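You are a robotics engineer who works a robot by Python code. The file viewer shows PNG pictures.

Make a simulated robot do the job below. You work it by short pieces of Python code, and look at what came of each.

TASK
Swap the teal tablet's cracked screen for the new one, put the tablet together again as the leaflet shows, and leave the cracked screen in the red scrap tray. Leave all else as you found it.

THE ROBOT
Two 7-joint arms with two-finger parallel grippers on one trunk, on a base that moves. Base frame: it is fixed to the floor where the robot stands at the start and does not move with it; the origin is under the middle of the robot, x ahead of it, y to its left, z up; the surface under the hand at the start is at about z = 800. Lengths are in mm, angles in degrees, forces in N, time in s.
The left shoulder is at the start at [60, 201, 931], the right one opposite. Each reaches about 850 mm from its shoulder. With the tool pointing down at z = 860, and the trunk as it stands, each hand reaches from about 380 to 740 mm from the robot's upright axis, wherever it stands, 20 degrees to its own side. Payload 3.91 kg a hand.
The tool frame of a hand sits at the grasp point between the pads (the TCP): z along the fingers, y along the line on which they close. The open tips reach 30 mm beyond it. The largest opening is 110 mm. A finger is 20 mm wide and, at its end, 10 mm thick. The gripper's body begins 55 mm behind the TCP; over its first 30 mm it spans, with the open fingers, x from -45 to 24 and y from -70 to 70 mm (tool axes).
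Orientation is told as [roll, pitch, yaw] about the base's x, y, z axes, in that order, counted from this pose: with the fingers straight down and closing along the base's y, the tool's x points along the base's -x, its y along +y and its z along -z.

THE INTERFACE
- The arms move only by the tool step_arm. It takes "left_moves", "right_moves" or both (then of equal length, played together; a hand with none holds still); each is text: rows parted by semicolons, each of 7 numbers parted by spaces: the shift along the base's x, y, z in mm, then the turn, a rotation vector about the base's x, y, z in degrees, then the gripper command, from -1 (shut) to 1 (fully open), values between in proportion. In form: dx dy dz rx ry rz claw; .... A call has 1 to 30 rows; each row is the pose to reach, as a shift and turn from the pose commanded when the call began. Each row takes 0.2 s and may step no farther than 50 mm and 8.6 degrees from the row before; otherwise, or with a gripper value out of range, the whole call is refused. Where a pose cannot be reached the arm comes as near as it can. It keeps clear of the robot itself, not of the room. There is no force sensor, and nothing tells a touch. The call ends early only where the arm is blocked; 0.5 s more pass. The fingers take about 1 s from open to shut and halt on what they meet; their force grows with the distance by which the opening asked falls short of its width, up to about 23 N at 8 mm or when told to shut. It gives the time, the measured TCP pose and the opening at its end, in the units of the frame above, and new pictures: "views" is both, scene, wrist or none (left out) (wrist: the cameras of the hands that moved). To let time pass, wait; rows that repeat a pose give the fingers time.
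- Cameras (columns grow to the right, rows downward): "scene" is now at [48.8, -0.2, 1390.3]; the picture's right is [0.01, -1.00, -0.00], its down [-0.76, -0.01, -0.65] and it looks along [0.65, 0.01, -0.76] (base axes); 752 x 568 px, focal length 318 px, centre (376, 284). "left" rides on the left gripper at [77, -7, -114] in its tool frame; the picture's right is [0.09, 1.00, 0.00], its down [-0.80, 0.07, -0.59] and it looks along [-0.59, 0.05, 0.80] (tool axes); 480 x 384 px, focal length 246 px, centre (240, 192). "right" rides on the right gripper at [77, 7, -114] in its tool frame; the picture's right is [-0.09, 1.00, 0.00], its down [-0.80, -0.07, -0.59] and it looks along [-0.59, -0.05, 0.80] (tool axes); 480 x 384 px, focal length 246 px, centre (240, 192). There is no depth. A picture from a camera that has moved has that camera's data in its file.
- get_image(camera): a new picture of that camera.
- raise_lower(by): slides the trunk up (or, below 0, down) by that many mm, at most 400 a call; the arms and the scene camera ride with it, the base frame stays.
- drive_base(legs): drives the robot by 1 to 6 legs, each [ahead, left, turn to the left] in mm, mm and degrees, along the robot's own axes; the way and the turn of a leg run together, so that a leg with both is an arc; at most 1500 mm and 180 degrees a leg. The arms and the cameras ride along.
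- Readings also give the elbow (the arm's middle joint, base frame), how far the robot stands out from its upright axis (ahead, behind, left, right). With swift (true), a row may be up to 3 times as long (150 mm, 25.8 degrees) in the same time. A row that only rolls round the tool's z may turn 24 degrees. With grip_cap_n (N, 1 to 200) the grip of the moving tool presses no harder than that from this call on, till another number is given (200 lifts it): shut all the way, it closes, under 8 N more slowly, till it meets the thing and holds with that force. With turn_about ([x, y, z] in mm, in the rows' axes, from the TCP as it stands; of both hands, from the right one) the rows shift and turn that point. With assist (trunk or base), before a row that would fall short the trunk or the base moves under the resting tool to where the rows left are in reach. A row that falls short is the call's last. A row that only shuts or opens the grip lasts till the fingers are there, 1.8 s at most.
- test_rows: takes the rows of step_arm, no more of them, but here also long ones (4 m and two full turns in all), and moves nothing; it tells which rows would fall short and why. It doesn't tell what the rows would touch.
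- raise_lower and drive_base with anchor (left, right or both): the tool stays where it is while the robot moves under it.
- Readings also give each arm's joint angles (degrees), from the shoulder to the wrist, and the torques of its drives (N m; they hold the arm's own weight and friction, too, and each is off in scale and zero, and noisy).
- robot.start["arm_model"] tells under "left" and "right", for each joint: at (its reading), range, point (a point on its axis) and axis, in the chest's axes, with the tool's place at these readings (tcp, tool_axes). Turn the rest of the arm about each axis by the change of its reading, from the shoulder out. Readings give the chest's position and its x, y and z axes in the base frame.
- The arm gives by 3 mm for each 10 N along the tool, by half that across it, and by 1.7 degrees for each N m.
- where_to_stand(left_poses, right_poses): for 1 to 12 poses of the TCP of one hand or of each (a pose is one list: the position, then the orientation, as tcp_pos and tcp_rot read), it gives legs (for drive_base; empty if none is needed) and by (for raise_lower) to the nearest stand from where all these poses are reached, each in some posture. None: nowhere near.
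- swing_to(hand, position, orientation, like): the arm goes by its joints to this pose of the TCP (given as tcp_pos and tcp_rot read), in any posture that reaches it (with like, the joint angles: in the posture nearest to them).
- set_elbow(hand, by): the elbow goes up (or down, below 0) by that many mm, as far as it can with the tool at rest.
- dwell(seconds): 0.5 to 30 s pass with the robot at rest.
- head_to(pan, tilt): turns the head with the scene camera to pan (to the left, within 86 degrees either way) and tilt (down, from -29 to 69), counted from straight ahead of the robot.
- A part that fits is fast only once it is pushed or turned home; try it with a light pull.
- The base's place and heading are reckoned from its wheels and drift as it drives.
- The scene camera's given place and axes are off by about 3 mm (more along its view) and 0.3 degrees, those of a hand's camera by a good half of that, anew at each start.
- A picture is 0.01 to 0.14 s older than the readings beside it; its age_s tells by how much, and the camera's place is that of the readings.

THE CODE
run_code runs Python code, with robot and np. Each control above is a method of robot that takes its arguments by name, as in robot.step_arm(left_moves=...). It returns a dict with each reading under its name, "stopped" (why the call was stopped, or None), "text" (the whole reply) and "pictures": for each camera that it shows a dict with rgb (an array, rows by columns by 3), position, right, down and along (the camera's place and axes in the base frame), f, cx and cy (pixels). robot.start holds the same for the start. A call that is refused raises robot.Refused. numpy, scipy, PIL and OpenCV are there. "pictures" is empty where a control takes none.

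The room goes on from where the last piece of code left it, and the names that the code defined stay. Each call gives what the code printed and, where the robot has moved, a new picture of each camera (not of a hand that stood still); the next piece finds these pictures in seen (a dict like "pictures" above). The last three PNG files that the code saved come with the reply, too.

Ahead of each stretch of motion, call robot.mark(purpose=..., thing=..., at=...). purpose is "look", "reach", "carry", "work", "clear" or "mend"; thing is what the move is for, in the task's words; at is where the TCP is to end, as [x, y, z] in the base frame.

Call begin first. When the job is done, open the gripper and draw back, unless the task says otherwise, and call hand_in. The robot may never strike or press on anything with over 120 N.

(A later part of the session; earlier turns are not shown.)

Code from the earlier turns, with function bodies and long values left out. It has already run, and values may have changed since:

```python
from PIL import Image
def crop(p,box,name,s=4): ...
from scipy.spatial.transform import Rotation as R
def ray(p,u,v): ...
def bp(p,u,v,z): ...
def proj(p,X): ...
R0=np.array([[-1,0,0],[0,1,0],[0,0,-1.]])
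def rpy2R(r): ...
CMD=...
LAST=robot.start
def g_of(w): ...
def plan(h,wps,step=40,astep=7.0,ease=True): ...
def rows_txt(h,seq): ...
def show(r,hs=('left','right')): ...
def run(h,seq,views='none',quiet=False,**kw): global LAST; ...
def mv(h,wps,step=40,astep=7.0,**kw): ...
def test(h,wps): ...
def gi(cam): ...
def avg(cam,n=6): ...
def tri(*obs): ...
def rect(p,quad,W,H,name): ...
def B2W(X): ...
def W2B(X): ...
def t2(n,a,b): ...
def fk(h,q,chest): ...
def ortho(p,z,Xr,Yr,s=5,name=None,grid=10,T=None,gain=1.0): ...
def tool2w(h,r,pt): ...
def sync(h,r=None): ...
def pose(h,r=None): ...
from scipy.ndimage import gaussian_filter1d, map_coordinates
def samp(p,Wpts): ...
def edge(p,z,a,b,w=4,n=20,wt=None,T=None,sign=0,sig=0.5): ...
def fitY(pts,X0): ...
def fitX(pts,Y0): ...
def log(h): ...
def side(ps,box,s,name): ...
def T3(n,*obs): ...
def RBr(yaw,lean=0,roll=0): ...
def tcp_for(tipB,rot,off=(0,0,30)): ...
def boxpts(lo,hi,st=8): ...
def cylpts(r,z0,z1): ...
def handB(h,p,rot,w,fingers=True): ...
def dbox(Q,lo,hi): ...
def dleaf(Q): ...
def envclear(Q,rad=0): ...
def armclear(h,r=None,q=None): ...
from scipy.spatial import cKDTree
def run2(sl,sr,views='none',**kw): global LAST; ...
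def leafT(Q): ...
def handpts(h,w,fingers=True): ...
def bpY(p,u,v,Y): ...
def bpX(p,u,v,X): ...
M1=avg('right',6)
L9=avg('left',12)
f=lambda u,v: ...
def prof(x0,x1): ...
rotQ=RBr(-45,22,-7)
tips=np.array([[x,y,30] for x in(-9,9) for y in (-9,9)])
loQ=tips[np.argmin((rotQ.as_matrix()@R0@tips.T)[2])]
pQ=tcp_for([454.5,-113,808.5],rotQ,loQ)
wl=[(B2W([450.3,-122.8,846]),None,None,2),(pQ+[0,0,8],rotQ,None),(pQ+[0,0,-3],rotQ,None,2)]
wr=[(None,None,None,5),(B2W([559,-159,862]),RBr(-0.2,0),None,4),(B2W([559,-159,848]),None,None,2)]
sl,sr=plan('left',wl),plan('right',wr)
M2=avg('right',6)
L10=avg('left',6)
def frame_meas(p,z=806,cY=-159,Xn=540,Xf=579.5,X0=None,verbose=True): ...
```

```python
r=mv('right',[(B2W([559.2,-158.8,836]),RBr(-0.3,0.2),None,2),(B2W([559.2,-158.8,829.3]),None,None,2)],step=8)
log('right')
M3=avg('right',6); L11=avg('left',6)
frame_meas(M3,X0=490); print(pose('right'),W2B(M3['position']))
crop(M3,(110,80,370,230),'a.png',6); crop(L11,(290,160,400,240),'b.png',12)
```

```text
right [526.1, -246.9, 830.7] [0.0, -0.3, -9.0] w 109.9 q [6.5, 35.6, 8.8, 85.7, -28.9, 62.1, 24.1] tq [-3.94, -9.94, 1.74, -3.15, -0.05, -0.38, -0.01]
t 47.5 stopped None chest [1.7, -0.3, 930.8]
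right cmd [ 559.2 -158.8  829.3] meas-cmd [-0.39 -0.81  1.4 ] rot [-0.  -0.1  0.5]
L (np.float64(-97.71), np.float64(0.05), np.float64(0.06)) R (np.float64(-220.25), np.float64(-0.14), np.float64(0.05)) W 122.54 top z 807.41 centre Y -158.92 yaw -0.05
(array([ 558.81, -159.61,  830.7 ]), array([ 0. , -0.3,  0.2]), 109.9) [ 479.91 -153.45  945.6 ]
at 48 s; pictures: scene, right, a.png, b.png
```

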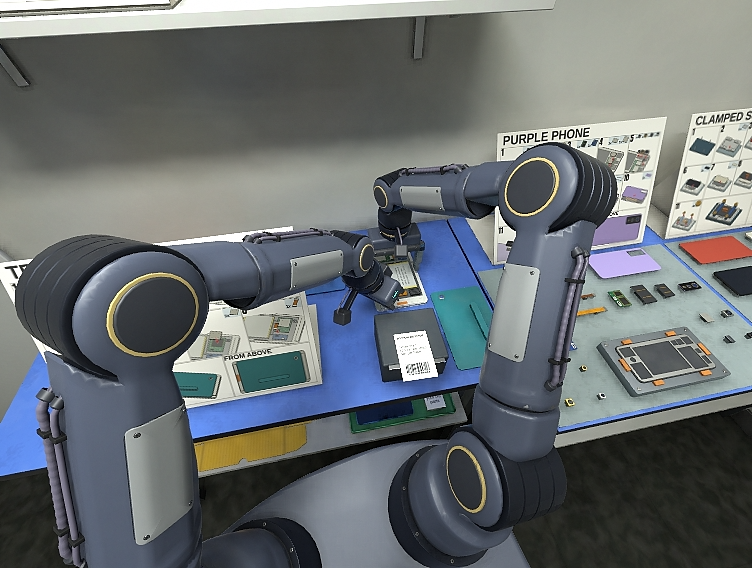

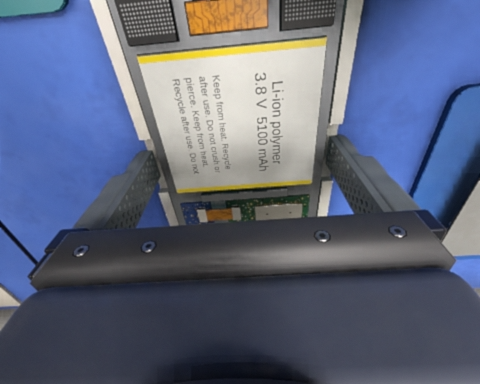

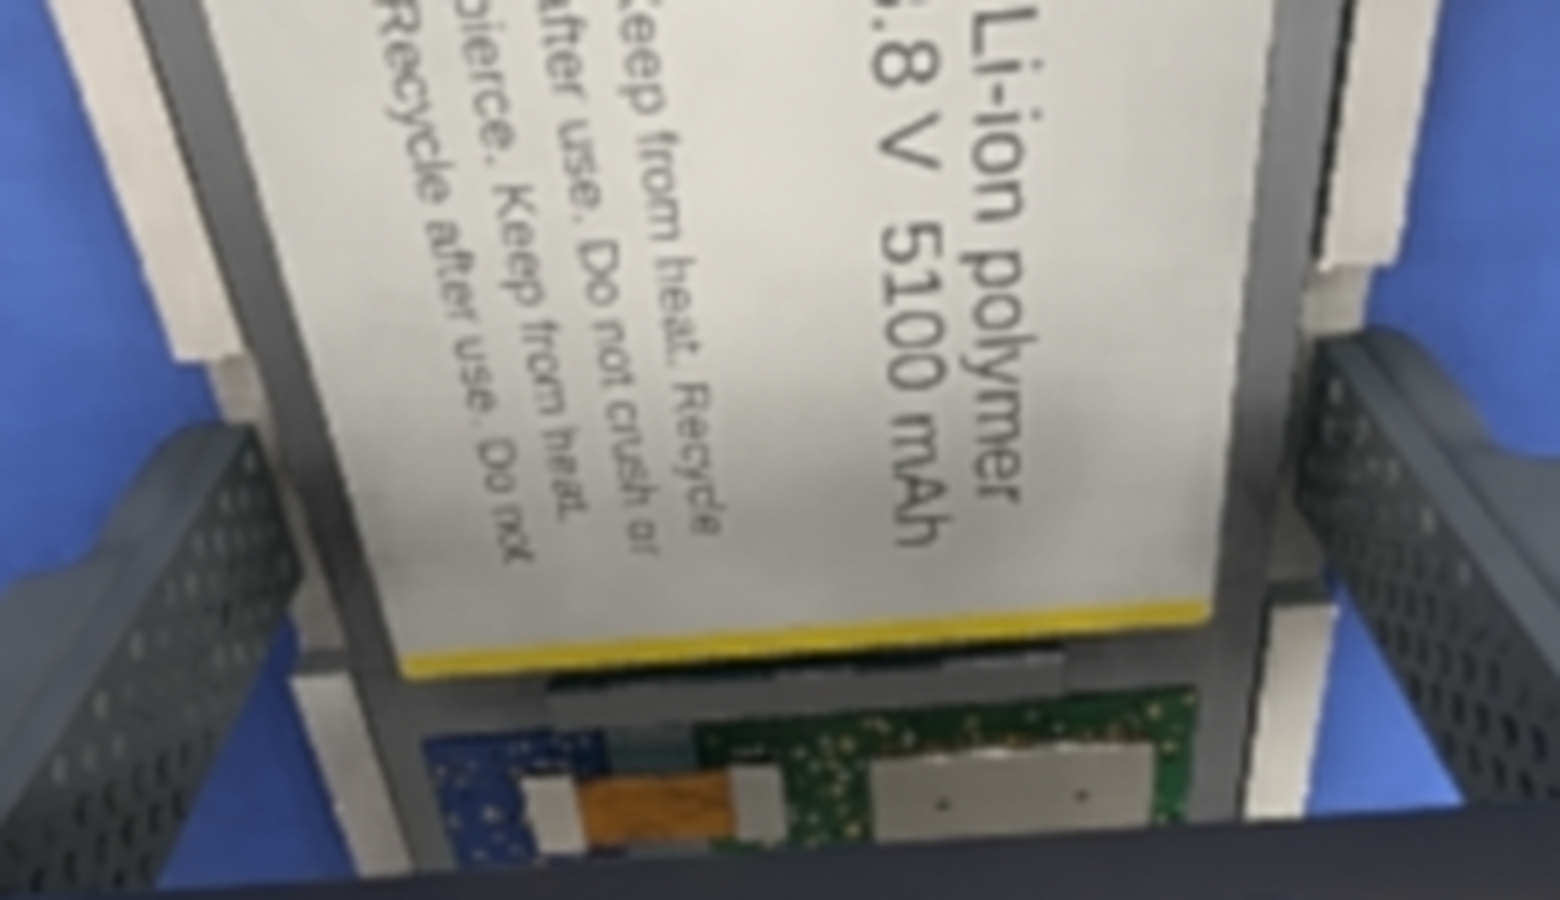

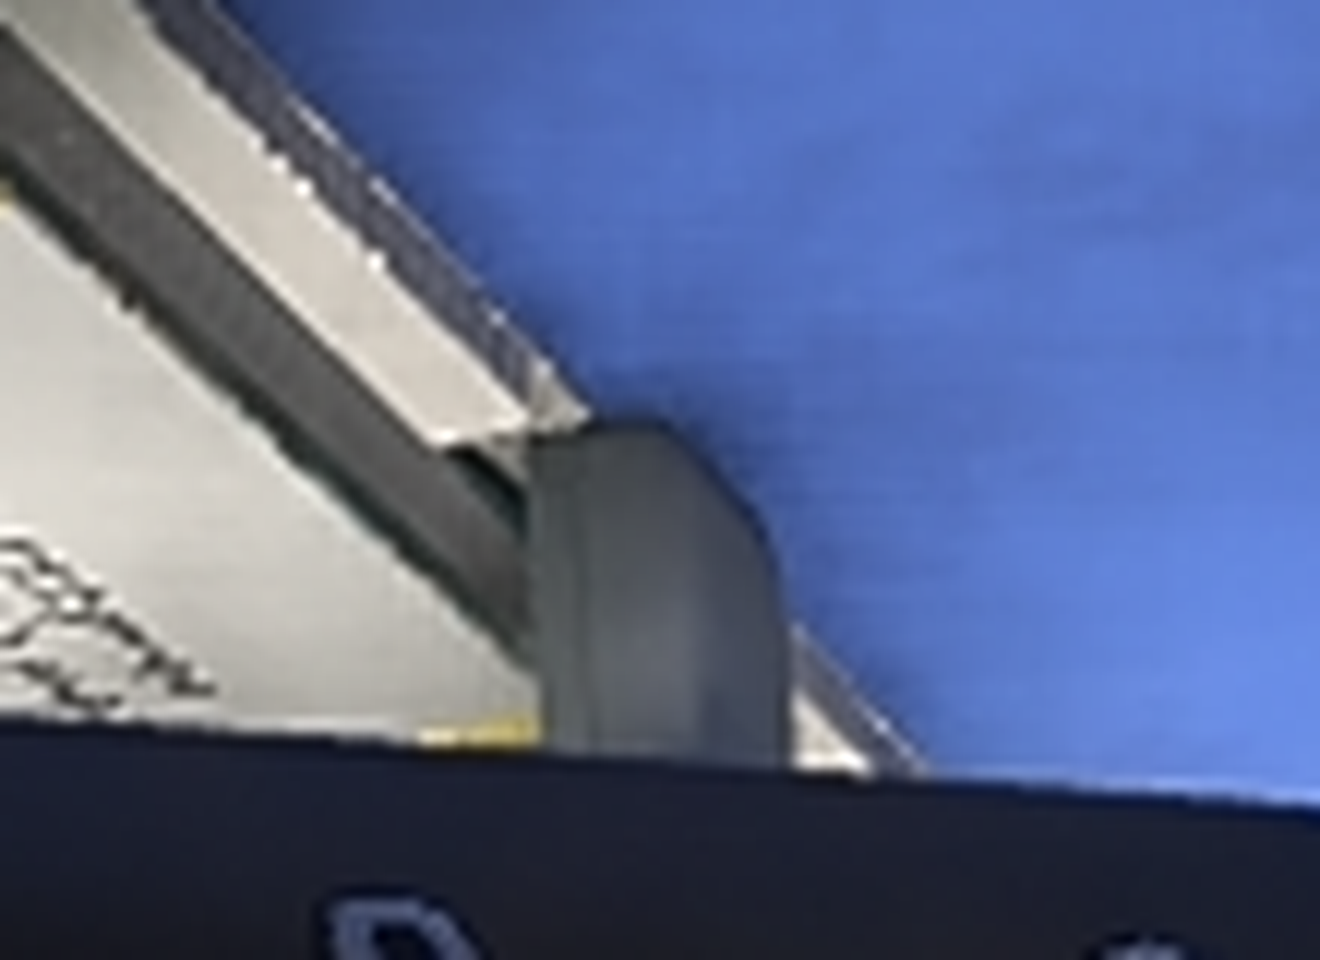

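```python
from scipy.optimize import least_squares
from scipy.ndimage import gaussian_filter
def camR(p): 
    M=np.array([p['right'],p['down'],p['along']]).T; U,_,Vt=np.linalg.svd(M); return U@Vt
def moved(p,dx,about):
    """camera p moved by bench shift dx[:3] and bench rotation vector dx[3:] (deg) about a world point"""
    Rd=R.from_rotvec(B2W(dx[3:]),degrees=True).as_matrix(); M=Rd@camR(p)
    q=dict(p); q['position']=about+Rd@(np.array(p['position'])-about)+B2W(dx[:3]); q['right'],q['down'],q['along']=M.T; return q
def gray(p,s): return gaussian_filter(np.asarray(p['rgb']).astype(float).mean(2),s)
def relpose(p0,p1,Wp,about,x0=np.zeros(6),sigs=(3,1.5,0.8),free=(0,1,2,3,4,5)):
    """motion of the hand (about a point) from picture p0 to p1, by the texture at world points Wp"""
    x=np.array(x0,float); free=list(free)
    for s in sigs:
        g0,g1=gray(p0,s),gray(p1,s); g0=g0-gaussian_filter(g0,12); g1=g1-gaussian_filter(g1,12)
        u0=proj(p0,Wp)-.5; a=map_coordinates(g0,[u0[:,1],u0[:,0]],order=1,mode='nearest')
        def res(y):
            z=x.copy(); z[free]=y
            u=proj(moved(p0,z,about),Wp)-.5; b=map_coordinates(g1,[u[:,1],u[:,0]],order=1,mode='nearest')
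            return b*(a.std()/b.std())-a
        o=least_squares(res,x[free],loss='soft_l1',f_scale=5,diff_step=None,x_scale=1.0,jac=lambda y:np.stack([(res(y+0.02*e)-res(y-0.02*e))/0.04 for e in np.eye(len(y))],1))
        x[free]=o.x
    return x,np.std(o.fun)/a.std()
def gridW(Xr,Yr,z,st=0.7):
    XX,YY=np.meshgrid(np.arange(*Xr,st),np.arange(*Yr,st)); return B2W(np.c_[XX.ravel(),YY.ravel(),np.full(XX.size,z)])
WP=np.vstack([gridW((486,535),(-224,-94),807.4),gridW((535,600),(-207,-111),808.5)])
TC3=np.array(LAST['right_tcp_pos'])
print('M2 vs M3',relpose(M3,M2,WP,TC3,[0,0,18,0,0,0]))
r=mv('right',[(B2W([559.2,-158.3,834]),None,None,2)])
log('right')
M4=avg('right',6)
print(relpose(M3,M4,WP,TC3,[0,0,2,0,0,0])); frame_meas(M4,X0=490); print(W2B(M4['position']))
```

```text
M2 vs M3 (array([-0.03, -0.15, 17.24, -0.04,  0.4 ,  0.  ]), np.float64(0.22637889590158472))
right [527.2, -245.6, 833.3] [0.0, -0.3, -9.0] w 109.9 q [6.3, 35.4, 8.8, 85.6, -28.7, 62.4, 24.1] tq [-4.64, -13.84, 2.89, -4.89, 0.07, 0.02, -0.07]
t 48.5 stopped None chest [1.9, -0.4, 930.7]
right cmd [ 559.2 -158.3  834. ] meas-cmd [ 0.49  0.15 -0.7 ] rot [-0.  -0.1  0.5]
(array([ 0.09,  1.23,  1.69, -0.01,  0.1 , -0.05]), np.float64(0.12580468813466564))
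L (np.float64(-98.35), np.float64(-0.09), np.float64(0.04)) R (np.float64(-220.59), np.float64(-0.18), np.float64(0.03)) W 122.24 top z 807.09 centre Y -159.41 yaw -0.14
[ 479.52 -152.29  947.1 ]
at 49 s; pictures: scene
```

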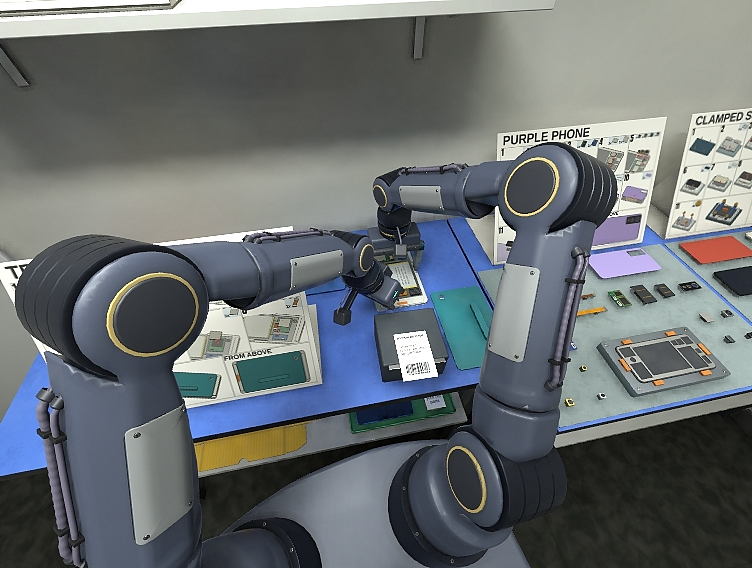

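```python
r=mv('right',[(B2W([559.2,-158.9,834.9]),None,None,1)])
log('right')
M5=avg('right',6)
print(relpose(M3,M5,WP,TC3,[0,0,2,0,0,0])); frame_meas(M5,X0=490); print(W2B(M5['position']))
```

```text
right [526.5, -246.2, 835.3] [0.0, -0.3, -9.0] w 109.9 q [6.3, 35.3, 8.8, 85.5, -28.7, 62.6, 24.0] tq [-4.75, -13.78, 2.91, -5.04, 0.05, 0.05, -0.08]
t 49.1 stopped None chest [1.9, -0.4, 930.7]
right cmd [ 559.2 -158.9  834.9] meas-cmd [-0.11  0.04  0.4 ] rot [-0.  -0.1  0.5]
(array([-0.22,  0.64,  2.54,  0.03,  0.08, -0.08]), np.float64(0.12960633393177656))
L (np.float64(-97.84), np.float64(0.13), np.float64(0.06)) R (np.float64(-220.25), np.float64(0.04), np.float64(0.06)) W 122.41 top z 807.29 centre Y -158.99 yaw 0.09
[ 478.68 -152.73  948.2 ]
at 49 s; pictures: scene
```

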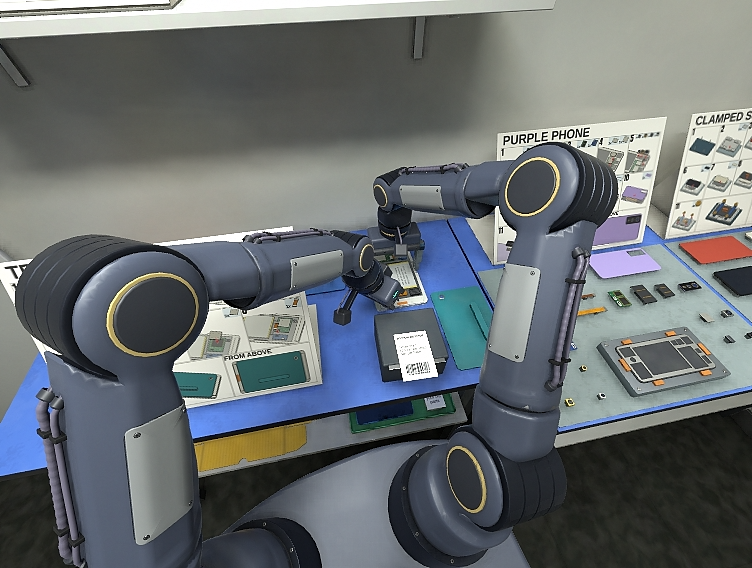

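```python
robot.mark(purpose='work',thing="the tablet's mid-plate, lifted out with its parts",at=list(CMD['right']['p']+[0,0,7]))
r=mv('right',[(None,None,-1)])
log('right'); M6=avg('right',6); L12=avg('left',6); MID_PICK=dict(p=CMD['right']['p'].copy(),r=CMD['right']['r'],meas=pose('right'))
print(relpose(M3,M6,WP,TC3,[0,0,2,0,0,0]))
r=mv('right',[(CMD['right']['p']+[0,0,7],None,None,4)])
log('right'); M7=avg('right',6); L13=avg('left',6)
side([M6,M7],(80,0,400,230),2.6,'a.png'); side([L12,L13],(230,110,380,240),5.5,'b.png')
```

```text
right [526.5, -246.1, 835.1] [0.0, -0.1, -9.1] w 104.1 q [6.4, 35.4, 8.8, 85.4, -28.5, 62.8, 23.9] tq [-4.79, -13.96, 2.47, -4.58, -0.06, 0.02, -0.04]
t 50.3 stopped None chest [1.9, -0.4, 930.7]
right cmd [ 559.2 -158.9  834.9] meas-cmd [-0.13  0.14  0.2 ] rot [0.  0.1 0.4]
(array([-0.17,  0.38,  3.19,  0.46,  0.25, -0.08]), np.float64(0.1777415391497012))
right [525.9, -244.9, 840.9] [0.0, -0.1, -9.2] w 0.0 q [6.0, 35.0, 9.0, 84.6, -28.2, 63.9, 23.9] tq [-5.12, -13.76, 2.69, -5.25, 0.0, 0.01, -0.02]
t 52.0 stopped None chest [1.9, -0.5, 930.7]
right cmd [ 559.2 -158.9  841.9] meas-cmd [-0.91  1.23 -1.  ] rot [0.  0.1 0.3]
at 52 s; pictures: scene, right, a.png, b.png
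```

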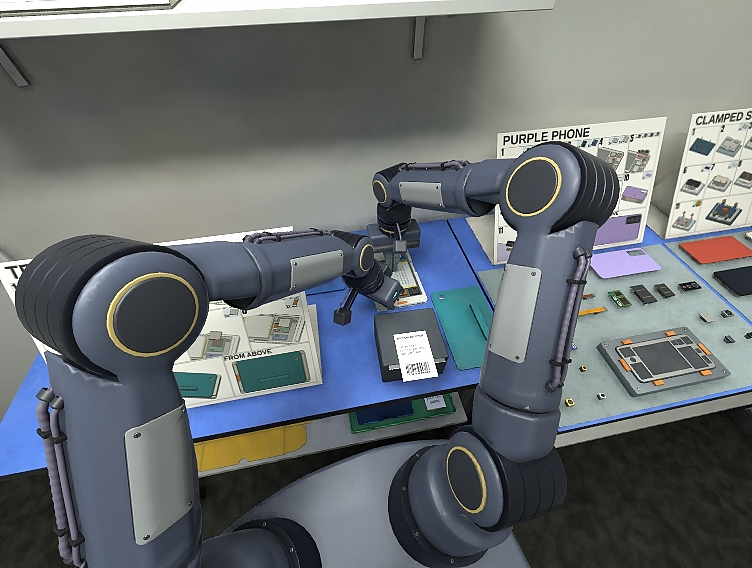

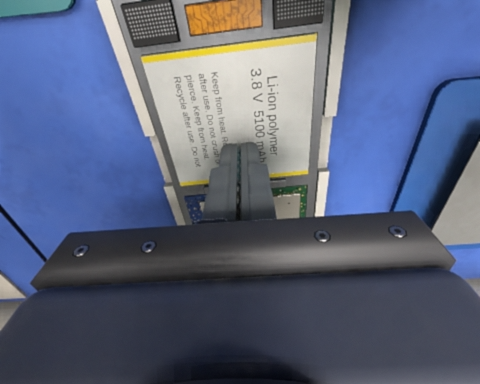

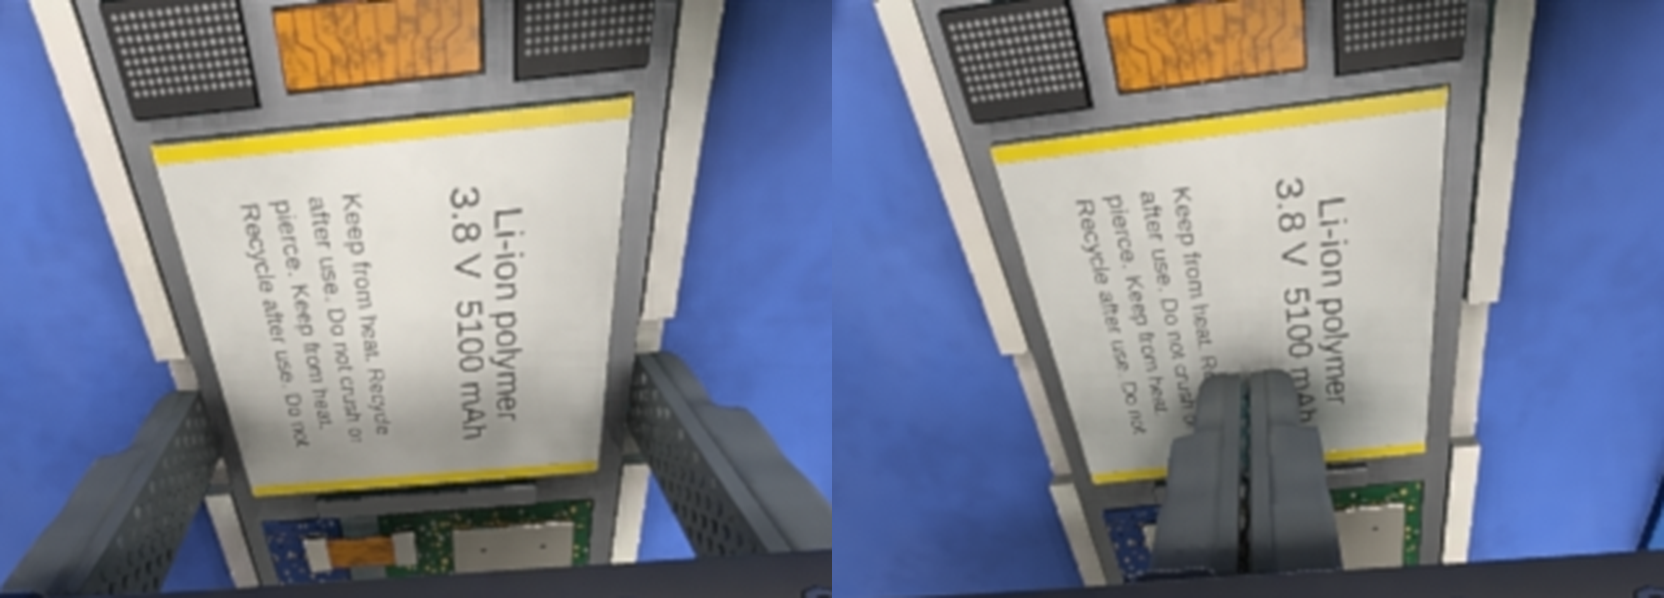

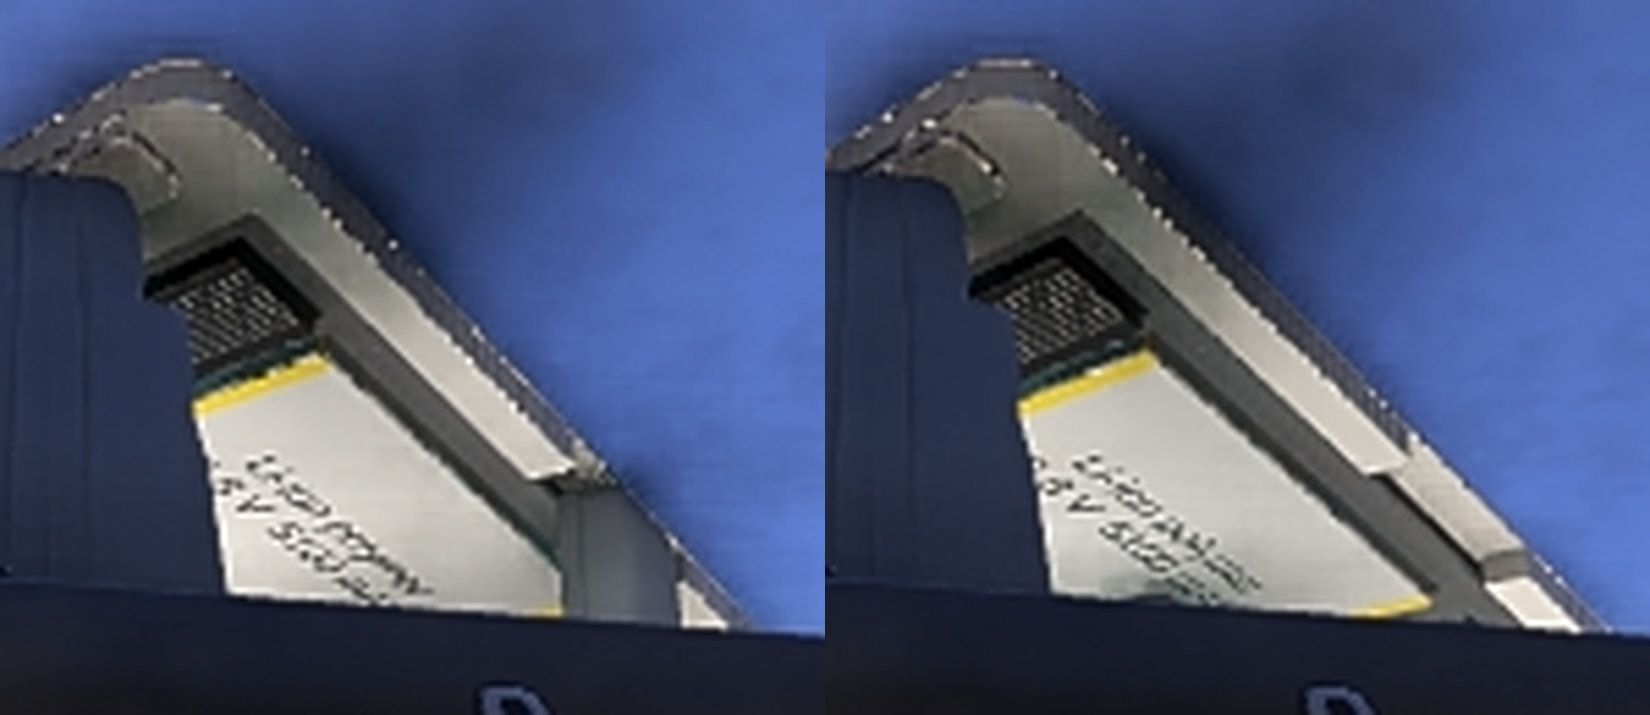

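```python
ortho(L9,806,(465,665),(-225,-90),7,'a.png',grid=10)
ortho(M2,806,(465,665),(-225,-90),7,'b.png',grid=10)
A=Image.open('a.png');B_=Image.open('b.png');o=Image.new('RGB',(A.width*2,A.height));o.paste(A,(0,0));o.paste(B_,(A.width,0));o.save('a.png')
import os; os.remove('b.png')
crop(L13,(300,175,380,230),'c.png',16)
print(W2B(L9['position']),W2B(M2['position']),W2B(M1['position']))
```

```text
[444.14 -15.79 926.  ] [ 480.86 -152.48  961.8 ] [ 484.22 -198.84 1013.2 ]
at 52 s; pictures: a.png, c.png
```

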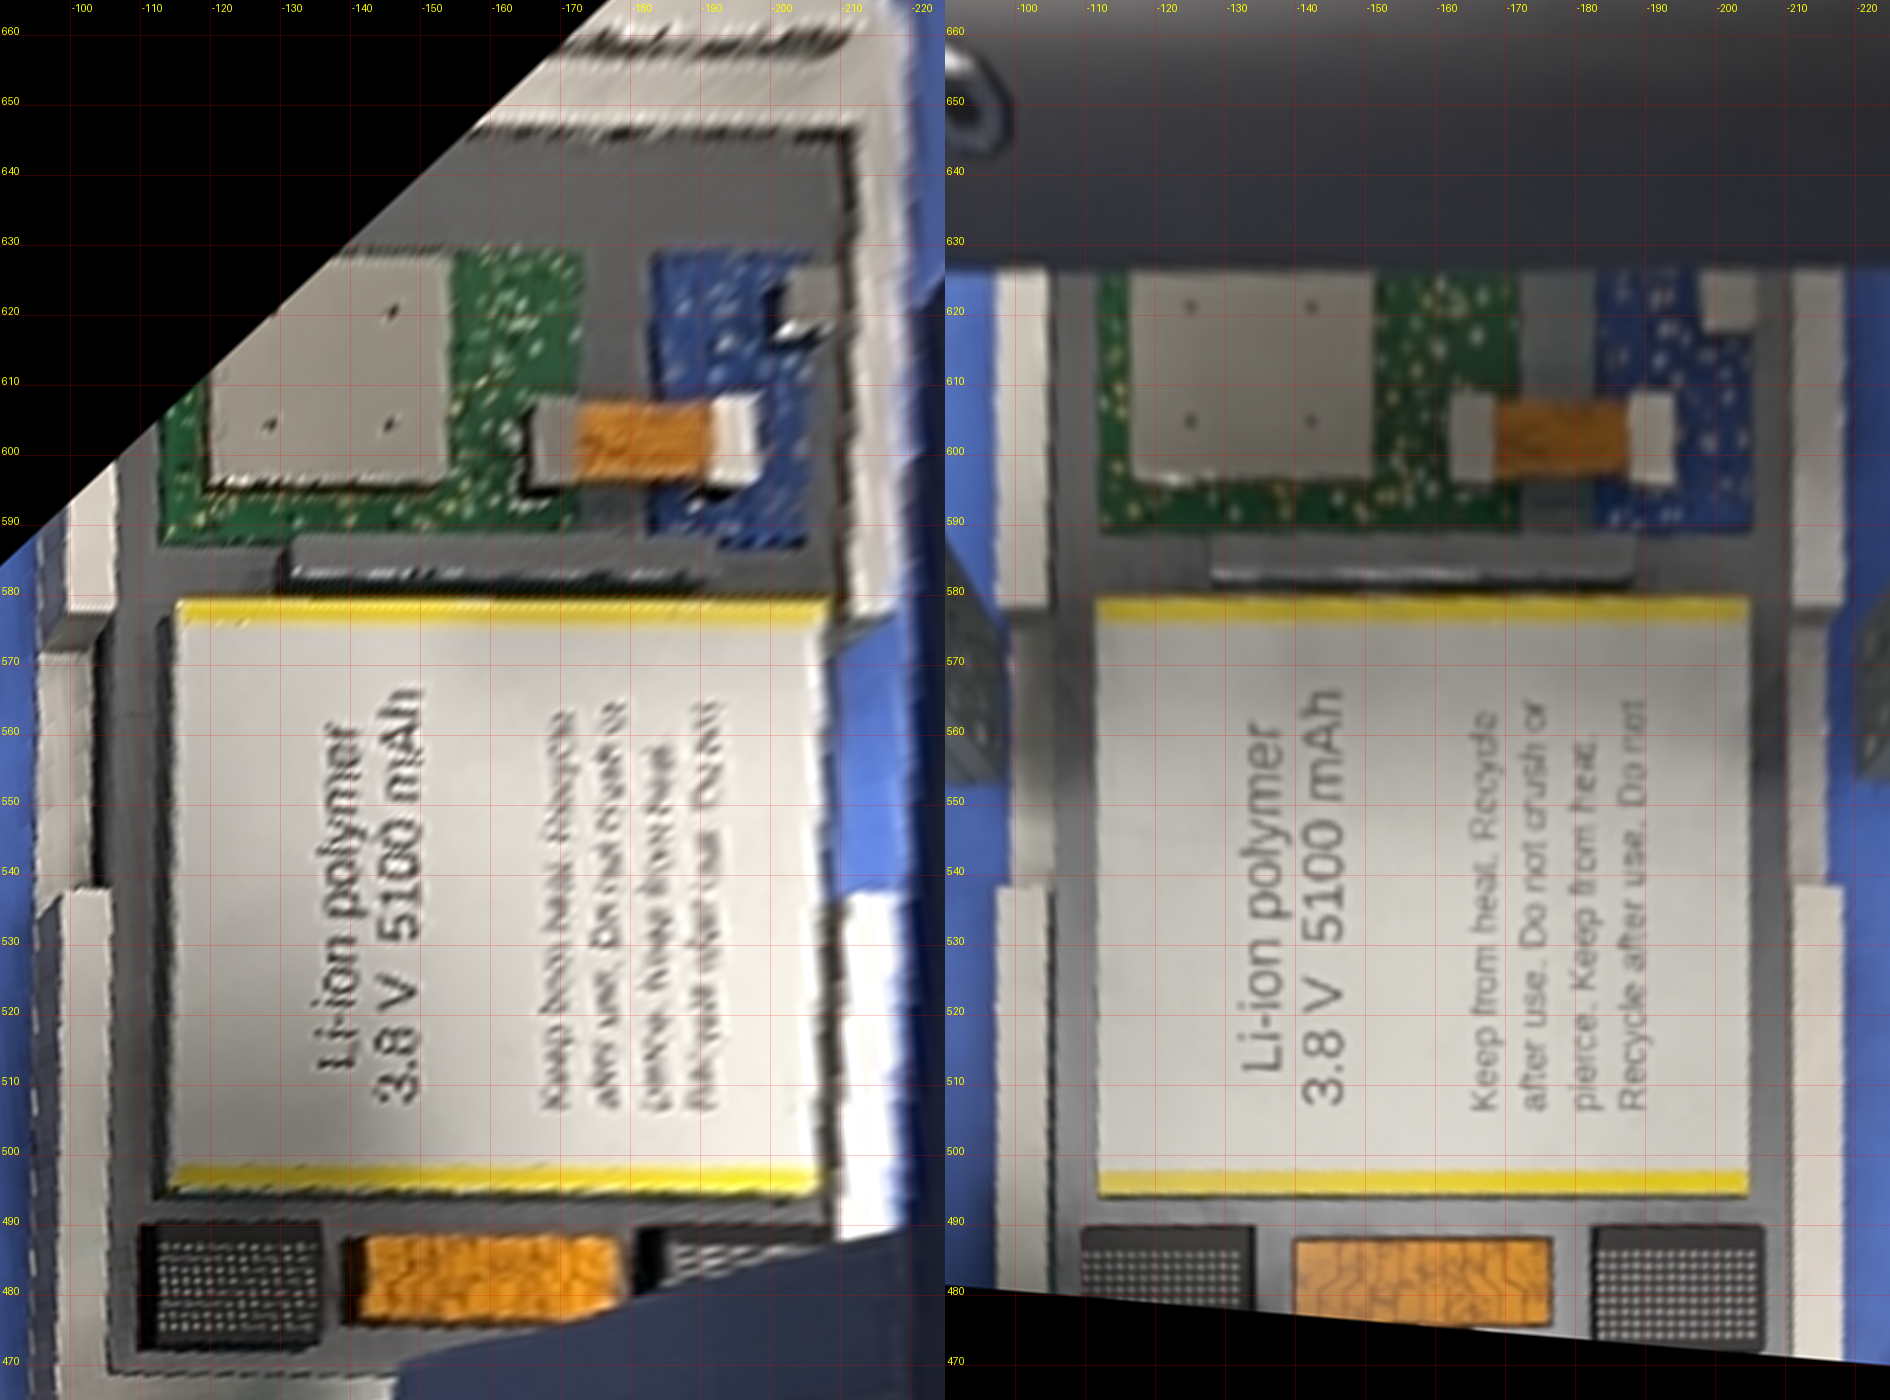

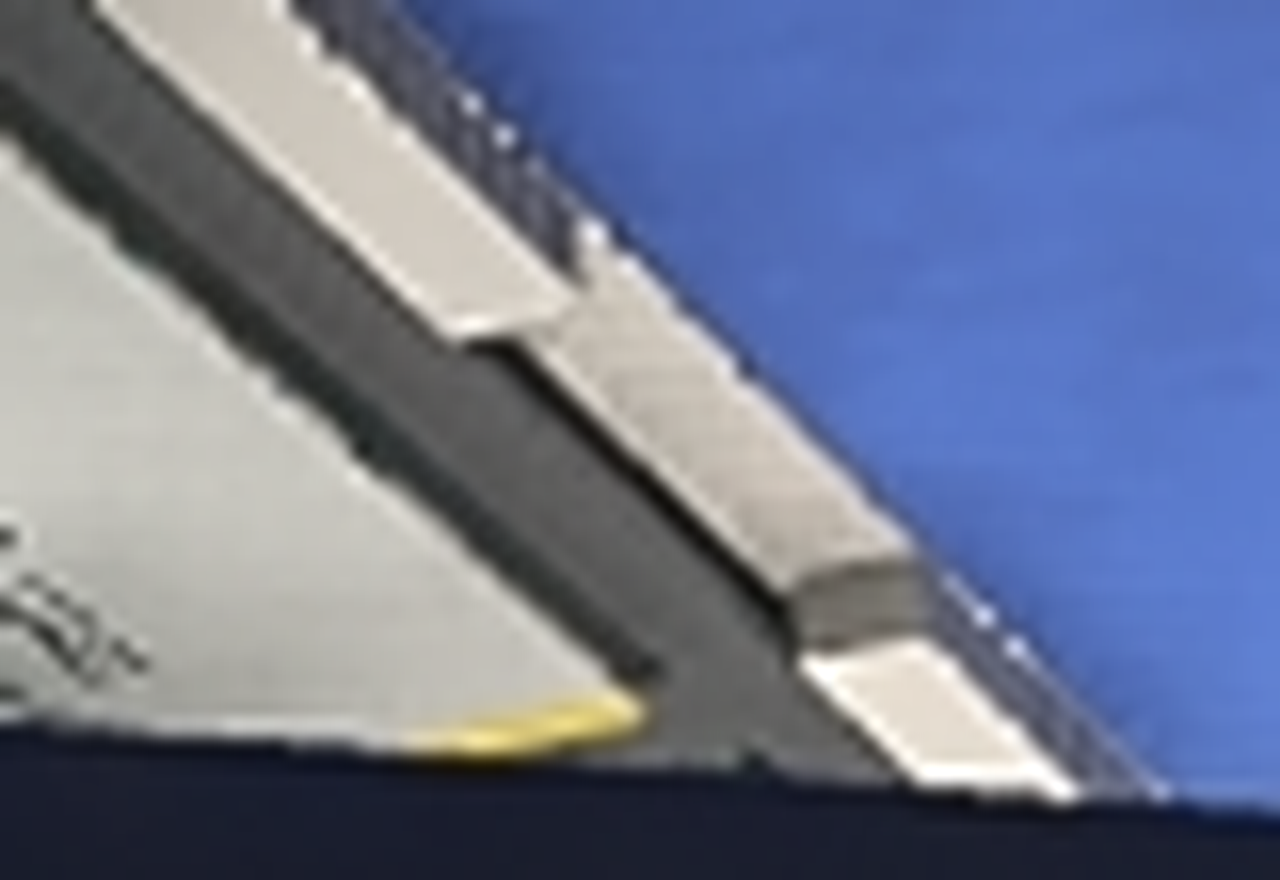

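```python
robot.mark(purpose='mend',thing="the tablet's mid-plate, gripped deeper",at=list(B2W([559,-159,833])))
r=mv('right',[(None,None,1)],quiet=True)
M8=avg('right',6)
x,e=relpose(M3,M8,WP,TC3,[0,0,9,0,0,0]); print(x,e)
def servo(h,x,want,gain=1.0):
    """x: present pose of hand relative to the reference; move by want-x"""
    d=(np.array(want,float)-x)*gain
    return CMD[h]['p']+B2W(d[:3]), R.from_rotvec(B2W(d[3:]),degrees=True)*CMD[h]['r']
p,rot=servo('right',x,[0,0.4,1.6,0,0,0]); print(W2B(p),rot.as_euler('xyz',degrees=True))
```

```text
[-0.33  0.37 10.32 -0.6   0.13 -1.41] 0.22126327656599168
[ 559.53 -158.87  833.18] [ 0.6  -0.33 -8.09]
at 53 s; pictures: scene, right
```

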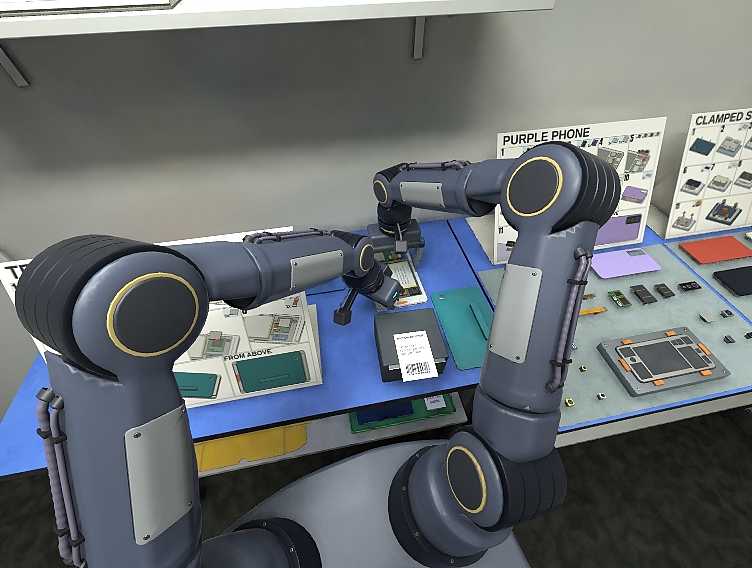

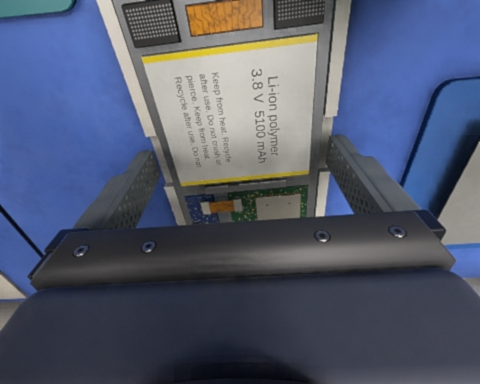

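```python
ortho(M3,807.4,(475,625),(-235,-80),8,'a.png')
Z0=807.4
WB=gridW((497,580),(-203,-115),Z0+2.4)
WBe=np.vstack([gridW((493,500),(-207,-111),Z0+2.4),gridW((500,581),(-207,-111),Z0+2.4)])
WF=np.vstack([gridW((487,539),(-223,-211.5),Z0),gridW((487,539),(-106.5,-95),Z0),gridW((582,605),(-221,-211.5),Z0),gridW((582,605),(-106.5,-96.5),Z0)])
WG=gridW((590,612),(-207,-153),Z0)
for n,p,z in (('M2',M2,17),('M4',M4,2),('M5',M5,2.5),('M6',M6,3),('M8',M8,10)):
    print(n,'batt',*relpose(M3,p,WBe,TC3,[0,0,z,0,0,0]),'| frame',*relpose(M3,p,WF,TC3,[0,0,z,0,0,0],sigs=(2,1.2,0.8),free=(0,1,2,3,5)))
```

```text
M2 batt [ 0.02 -0.18 17.2   0.01  0.58 -0.01] 0.22718077801356365 | frame [-0.47 -0.65 17.48  0.45  0.    0.02] 0.20545718502762075
M4 batt [ 0.09  1.22  1.69 -0.    0.14 -0.05] 0.11833096877872307 | frame [-0.09  1.22  1.77 -0.01  0.   -0.06] 0.09613604485262703
M5 batt [-0.22  0.64  2.53  0.03  0.13 -0.09] 0.12522841792723582 | frame [-0.54  0.72  2.58 -0.06  0.   -0.07] 0.09098055256361418
M6 batt [-0.15  0.49  3.16  0.23  0.34 -0.1 ] 0.14250091394443973 | frame [-0.42  0.66  3.3   0.19  0.   -0.1 ] 0.17589235965276723
M8 batt [-0.24 -0.01 10.43  0.16  0.39 -1.45] 0.18114704856134203 | frame [-1.01 -0.9  10.57  0.54  0.   -1.48] 0.1464711036528265
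at 53 s; pictures: a.png
```

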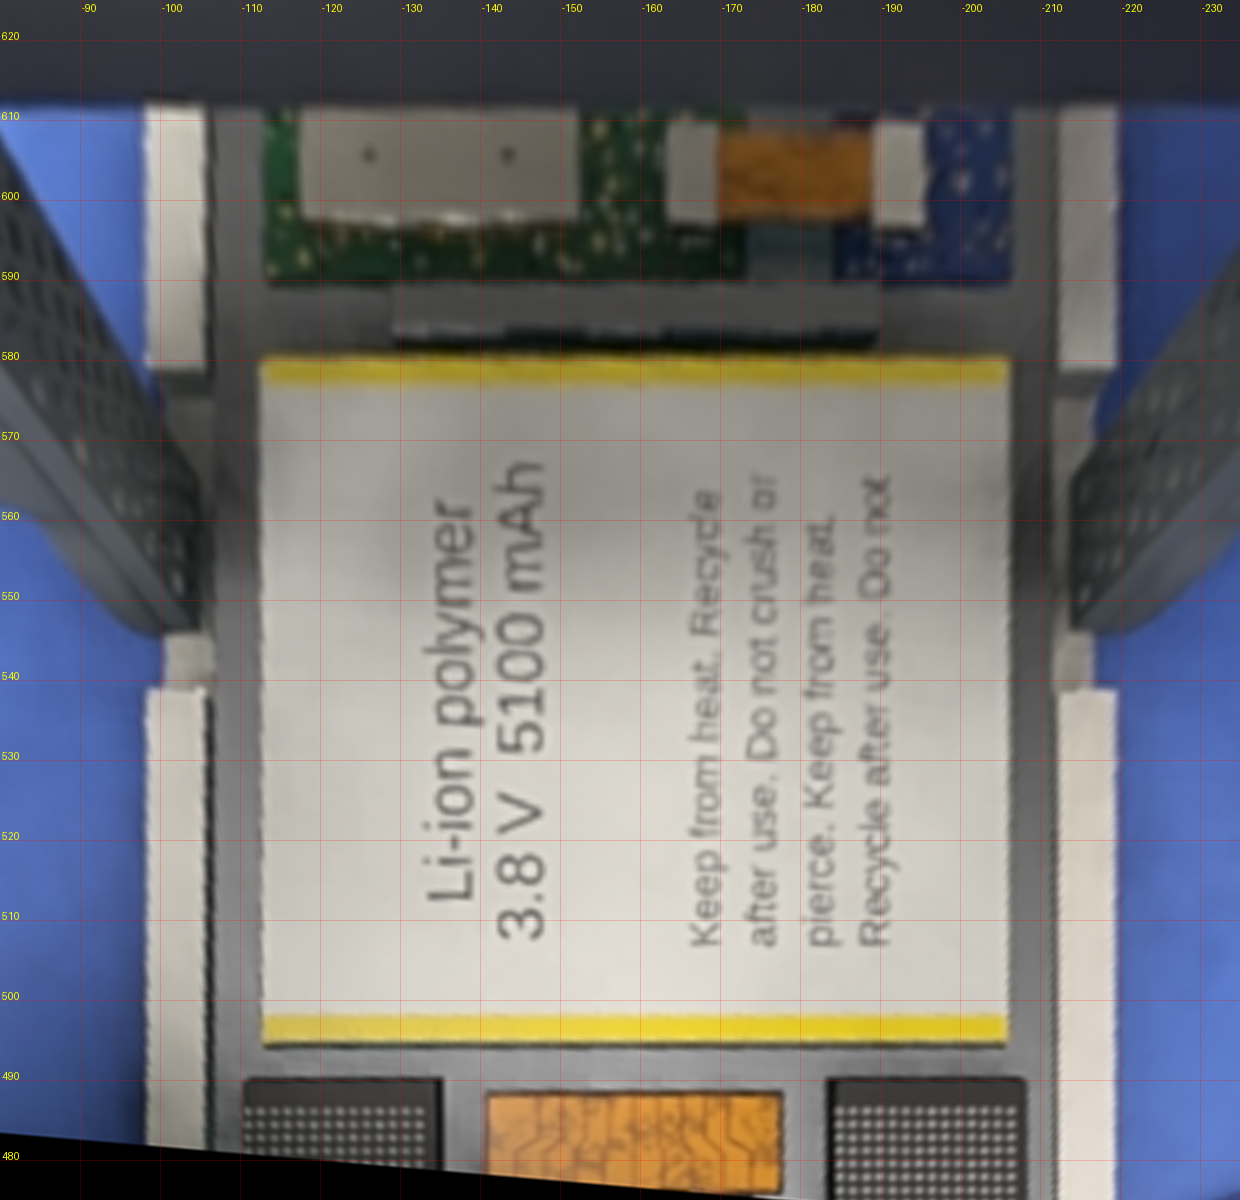

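```python
x,e=relpose(M3,M8,WBe,TC3,[0,0,10,0,0,-1.4]); x[3]=0; x[4]=0
p,rot=servo('right',x,[0,0.4,1.3,0,0,0])
r=mv('right',[(p+[0,0,4],rot,None,2),(p,rot,None,2)]); log('right')
M9=avg('right',6)
print(relpose(M3,M9,WBe,TC3,[0,0,1.5,0,0,0]),relpose(M3,M9,WF,TC3,[0,0,1.5,0,0,0],sigs=(2,1.2,.8),free=(0,1,2,3,5)))
crop(M9,(110,80,370,230),'a.png',6)
```

```text
right [527.0, -247.2, 831.5] [-0.2, 0.0, -7.8] w 109.9 q [6.3, 35.8, 8.7, 85.2, -28.8, 62.7, 22.8] tq [-4.78, -13.81, 2.81, -4.73, 0.02, -0.11, -0.08]
t 54.4 stopped None chest [1.9, -0.5, 930.7]
right cmd [ 559.44 -158.49  832.77] meas-cmd [ 0.31 -1.27 -1.27] rot [-0.2   0.2   0.25]
(array([-0.  , -0.45,  0.85, -0.17,  0.33, -0.01]), np.float64(0.14190929643157954)) (array([-0.74, -0.95,  1.01, -0.2 ,  0.  , -0.07]), np.float64(0.10564606900020673))
at 54 s; pictures: scene, right, a.png
```

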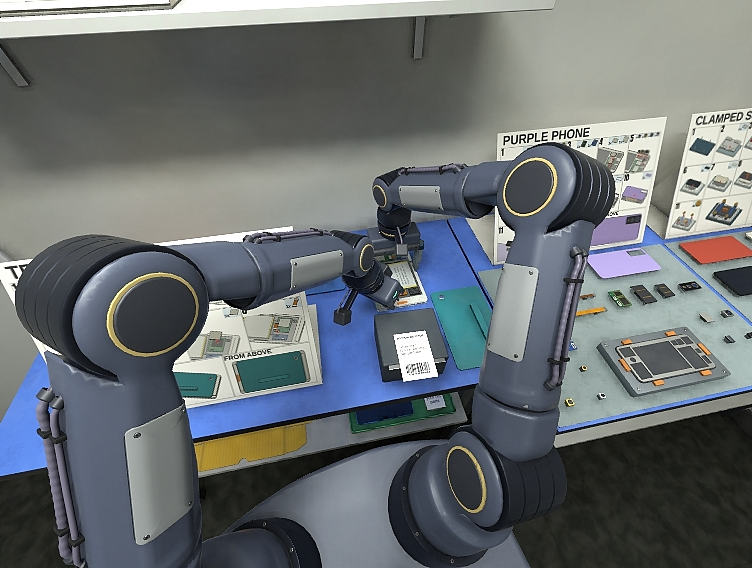

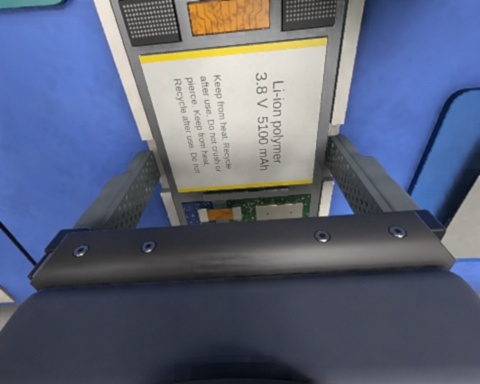

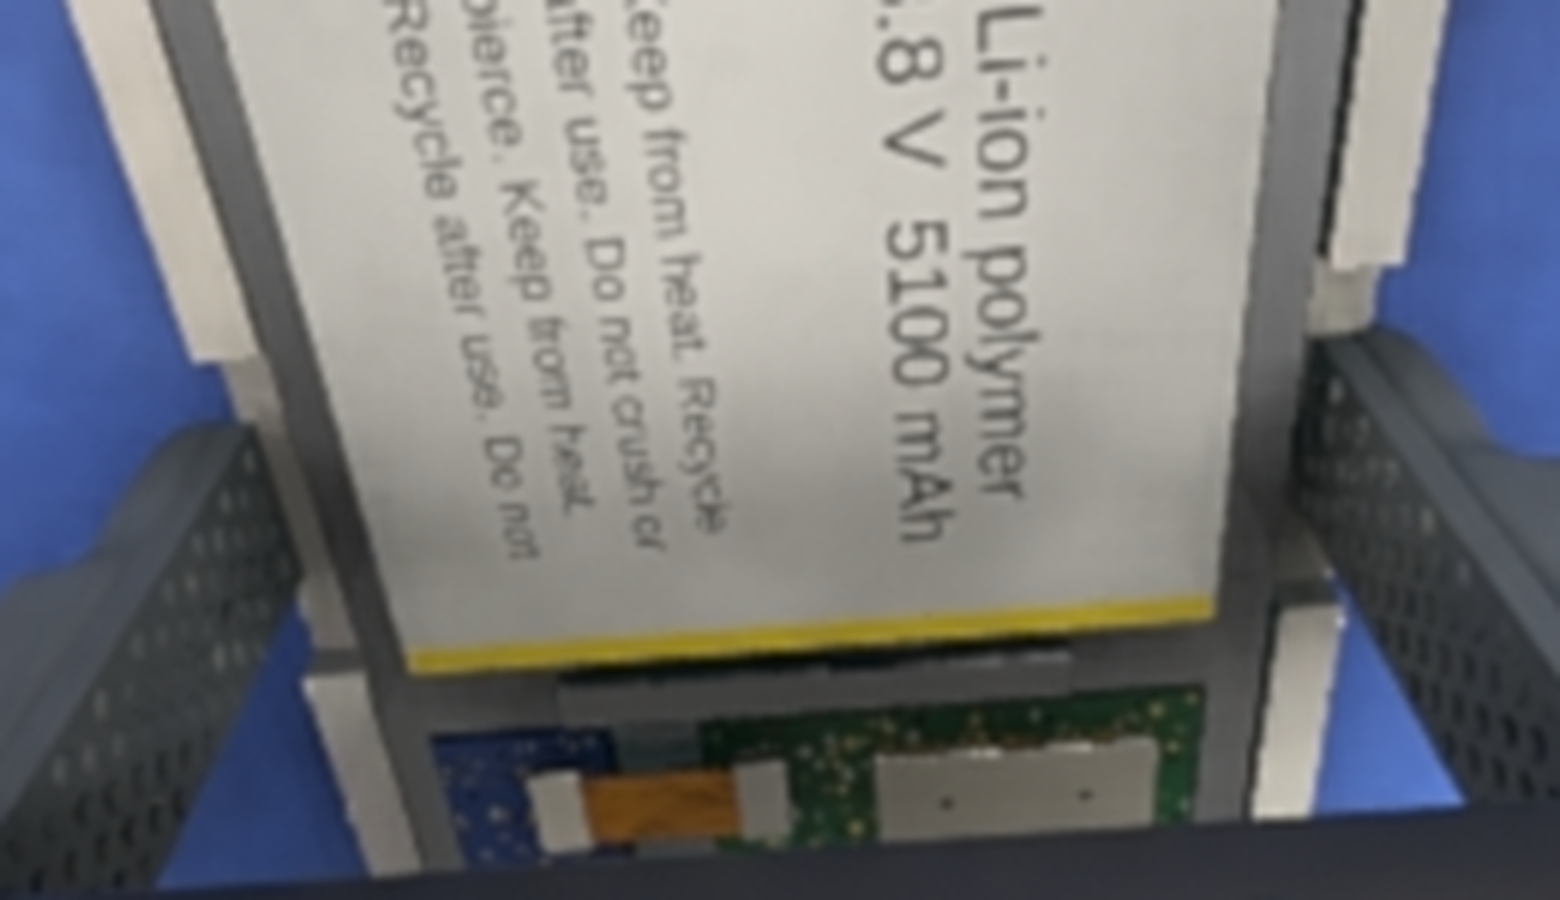

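```python
robot.mark(purpose='work',thing="the tablet's mid-plate, lifted out with its parts",at=list(CMD['right']['p']+[0,0,7]))
r=mv('right',[(CMD['right']['p']+B2W([0,0.9,0.45]),None,None,1),(None,None,g_of(95.5))])
log('right'); M10=avg('right',6); L12=avg('left',6); MID_PICK=dict(p=CMD['right']['p'].copy(),r=CMD['right']['r'],meas=pose('right'))
print(relpose(M3,M10,WBe,TC3,[0,0,1.5,0,0,0]),relpose(M3,M10,WF,TC3,[0,0,1.5,0,0,0],sigs=(2,1.2,.8),free=(0,1,2,3,5)))
```

```text
right [526.9, -245.4, 833.1] [-0.1, 0.1, -7.8] w 104.9 q [6.2, 35.7, 8.8, 85.2, -28.7, 62.9, 22.8] tq [-5.25, -12.65, 2.6, -5.14, -0.14, -0.31, 0.02]
t 55.1 stopped None chest [1.8, -0.5, 930.7]
right cmd [ 559.44 -157.59  833.22] meas-cmd [-0.08 -0.41 -0.12] rot [-0.11  0.3   0.25]
(array([-0.75,  0.59,  1.51, -0.01,  0.38,  0.4 ]), np.float64(0.14879236414719477)) (array([-1.35,  0.53,  1.75, -0.22,  0.  ,  0.45]), np.float64(0.12922145304545404))
at 55 s; pictures: scene, right
```

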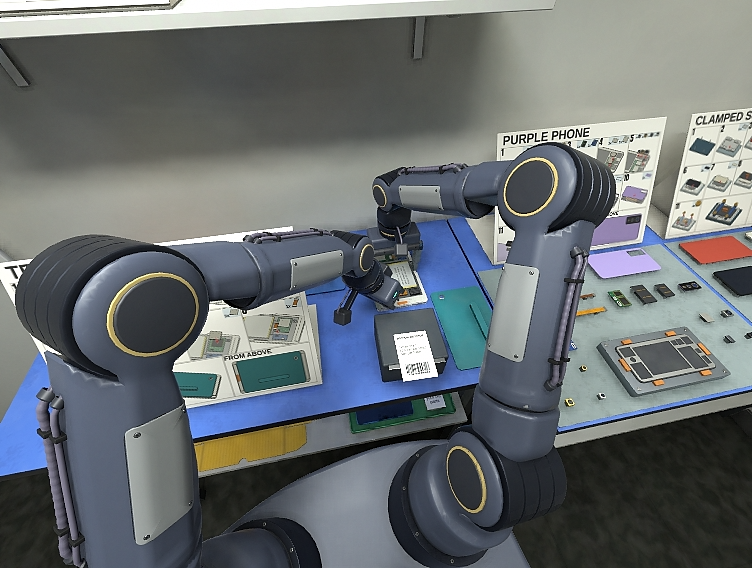

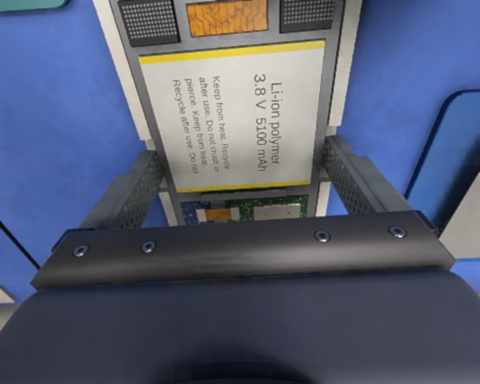

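```python
r=mv('right',[(CMD['right']['p']+[0,0,7],None,None,5)])
log('right'); M11=avg('right',6); L13=avg('left',6)
print(relpose(M3,M11,WBe,TC3,[0,0,1.5,0,0,0]),relpose(M3,M11,WF,TC3,[0,0,8,0,0,0],sigs=(2,1.2,.8),free=(0,1,2,3,5)))
side([M10,M11],(80,0,400,230),2.6,'a.png'); side([L12,L13],(230,110,380,240),5.5,'b.png')
```

```text
right [526.8, -243.6, 838.6] [-0.1, 0.0, -7.6] w 104.3 q [5.8, 35.4, 8.9, 84.8, -28.7, 63.6, 22.8] tq [-5.84, -14.74, 3.75, -5.65, 0.34, -0.12, 0.04]
t 56.4 stopped None chest [2.0, -0.6, 930.7]
right cmd [ 559.44 -157.59  840.22] meas-cmd [-0.47  1.35 -1.62] rot [-0.1   0.2   0.45]
(array([-0.74,  0.51,  1.49,  0.04,  0.37,  0.41]), np.float64(0.1526677018702774)) (array([-0.6 ,  0.83,  5.58,  0.12,  0.  ,  0.33]), np.float64(0.3929922046282825))
at 56 s; pictures: scene, right, a.png, b.png
```

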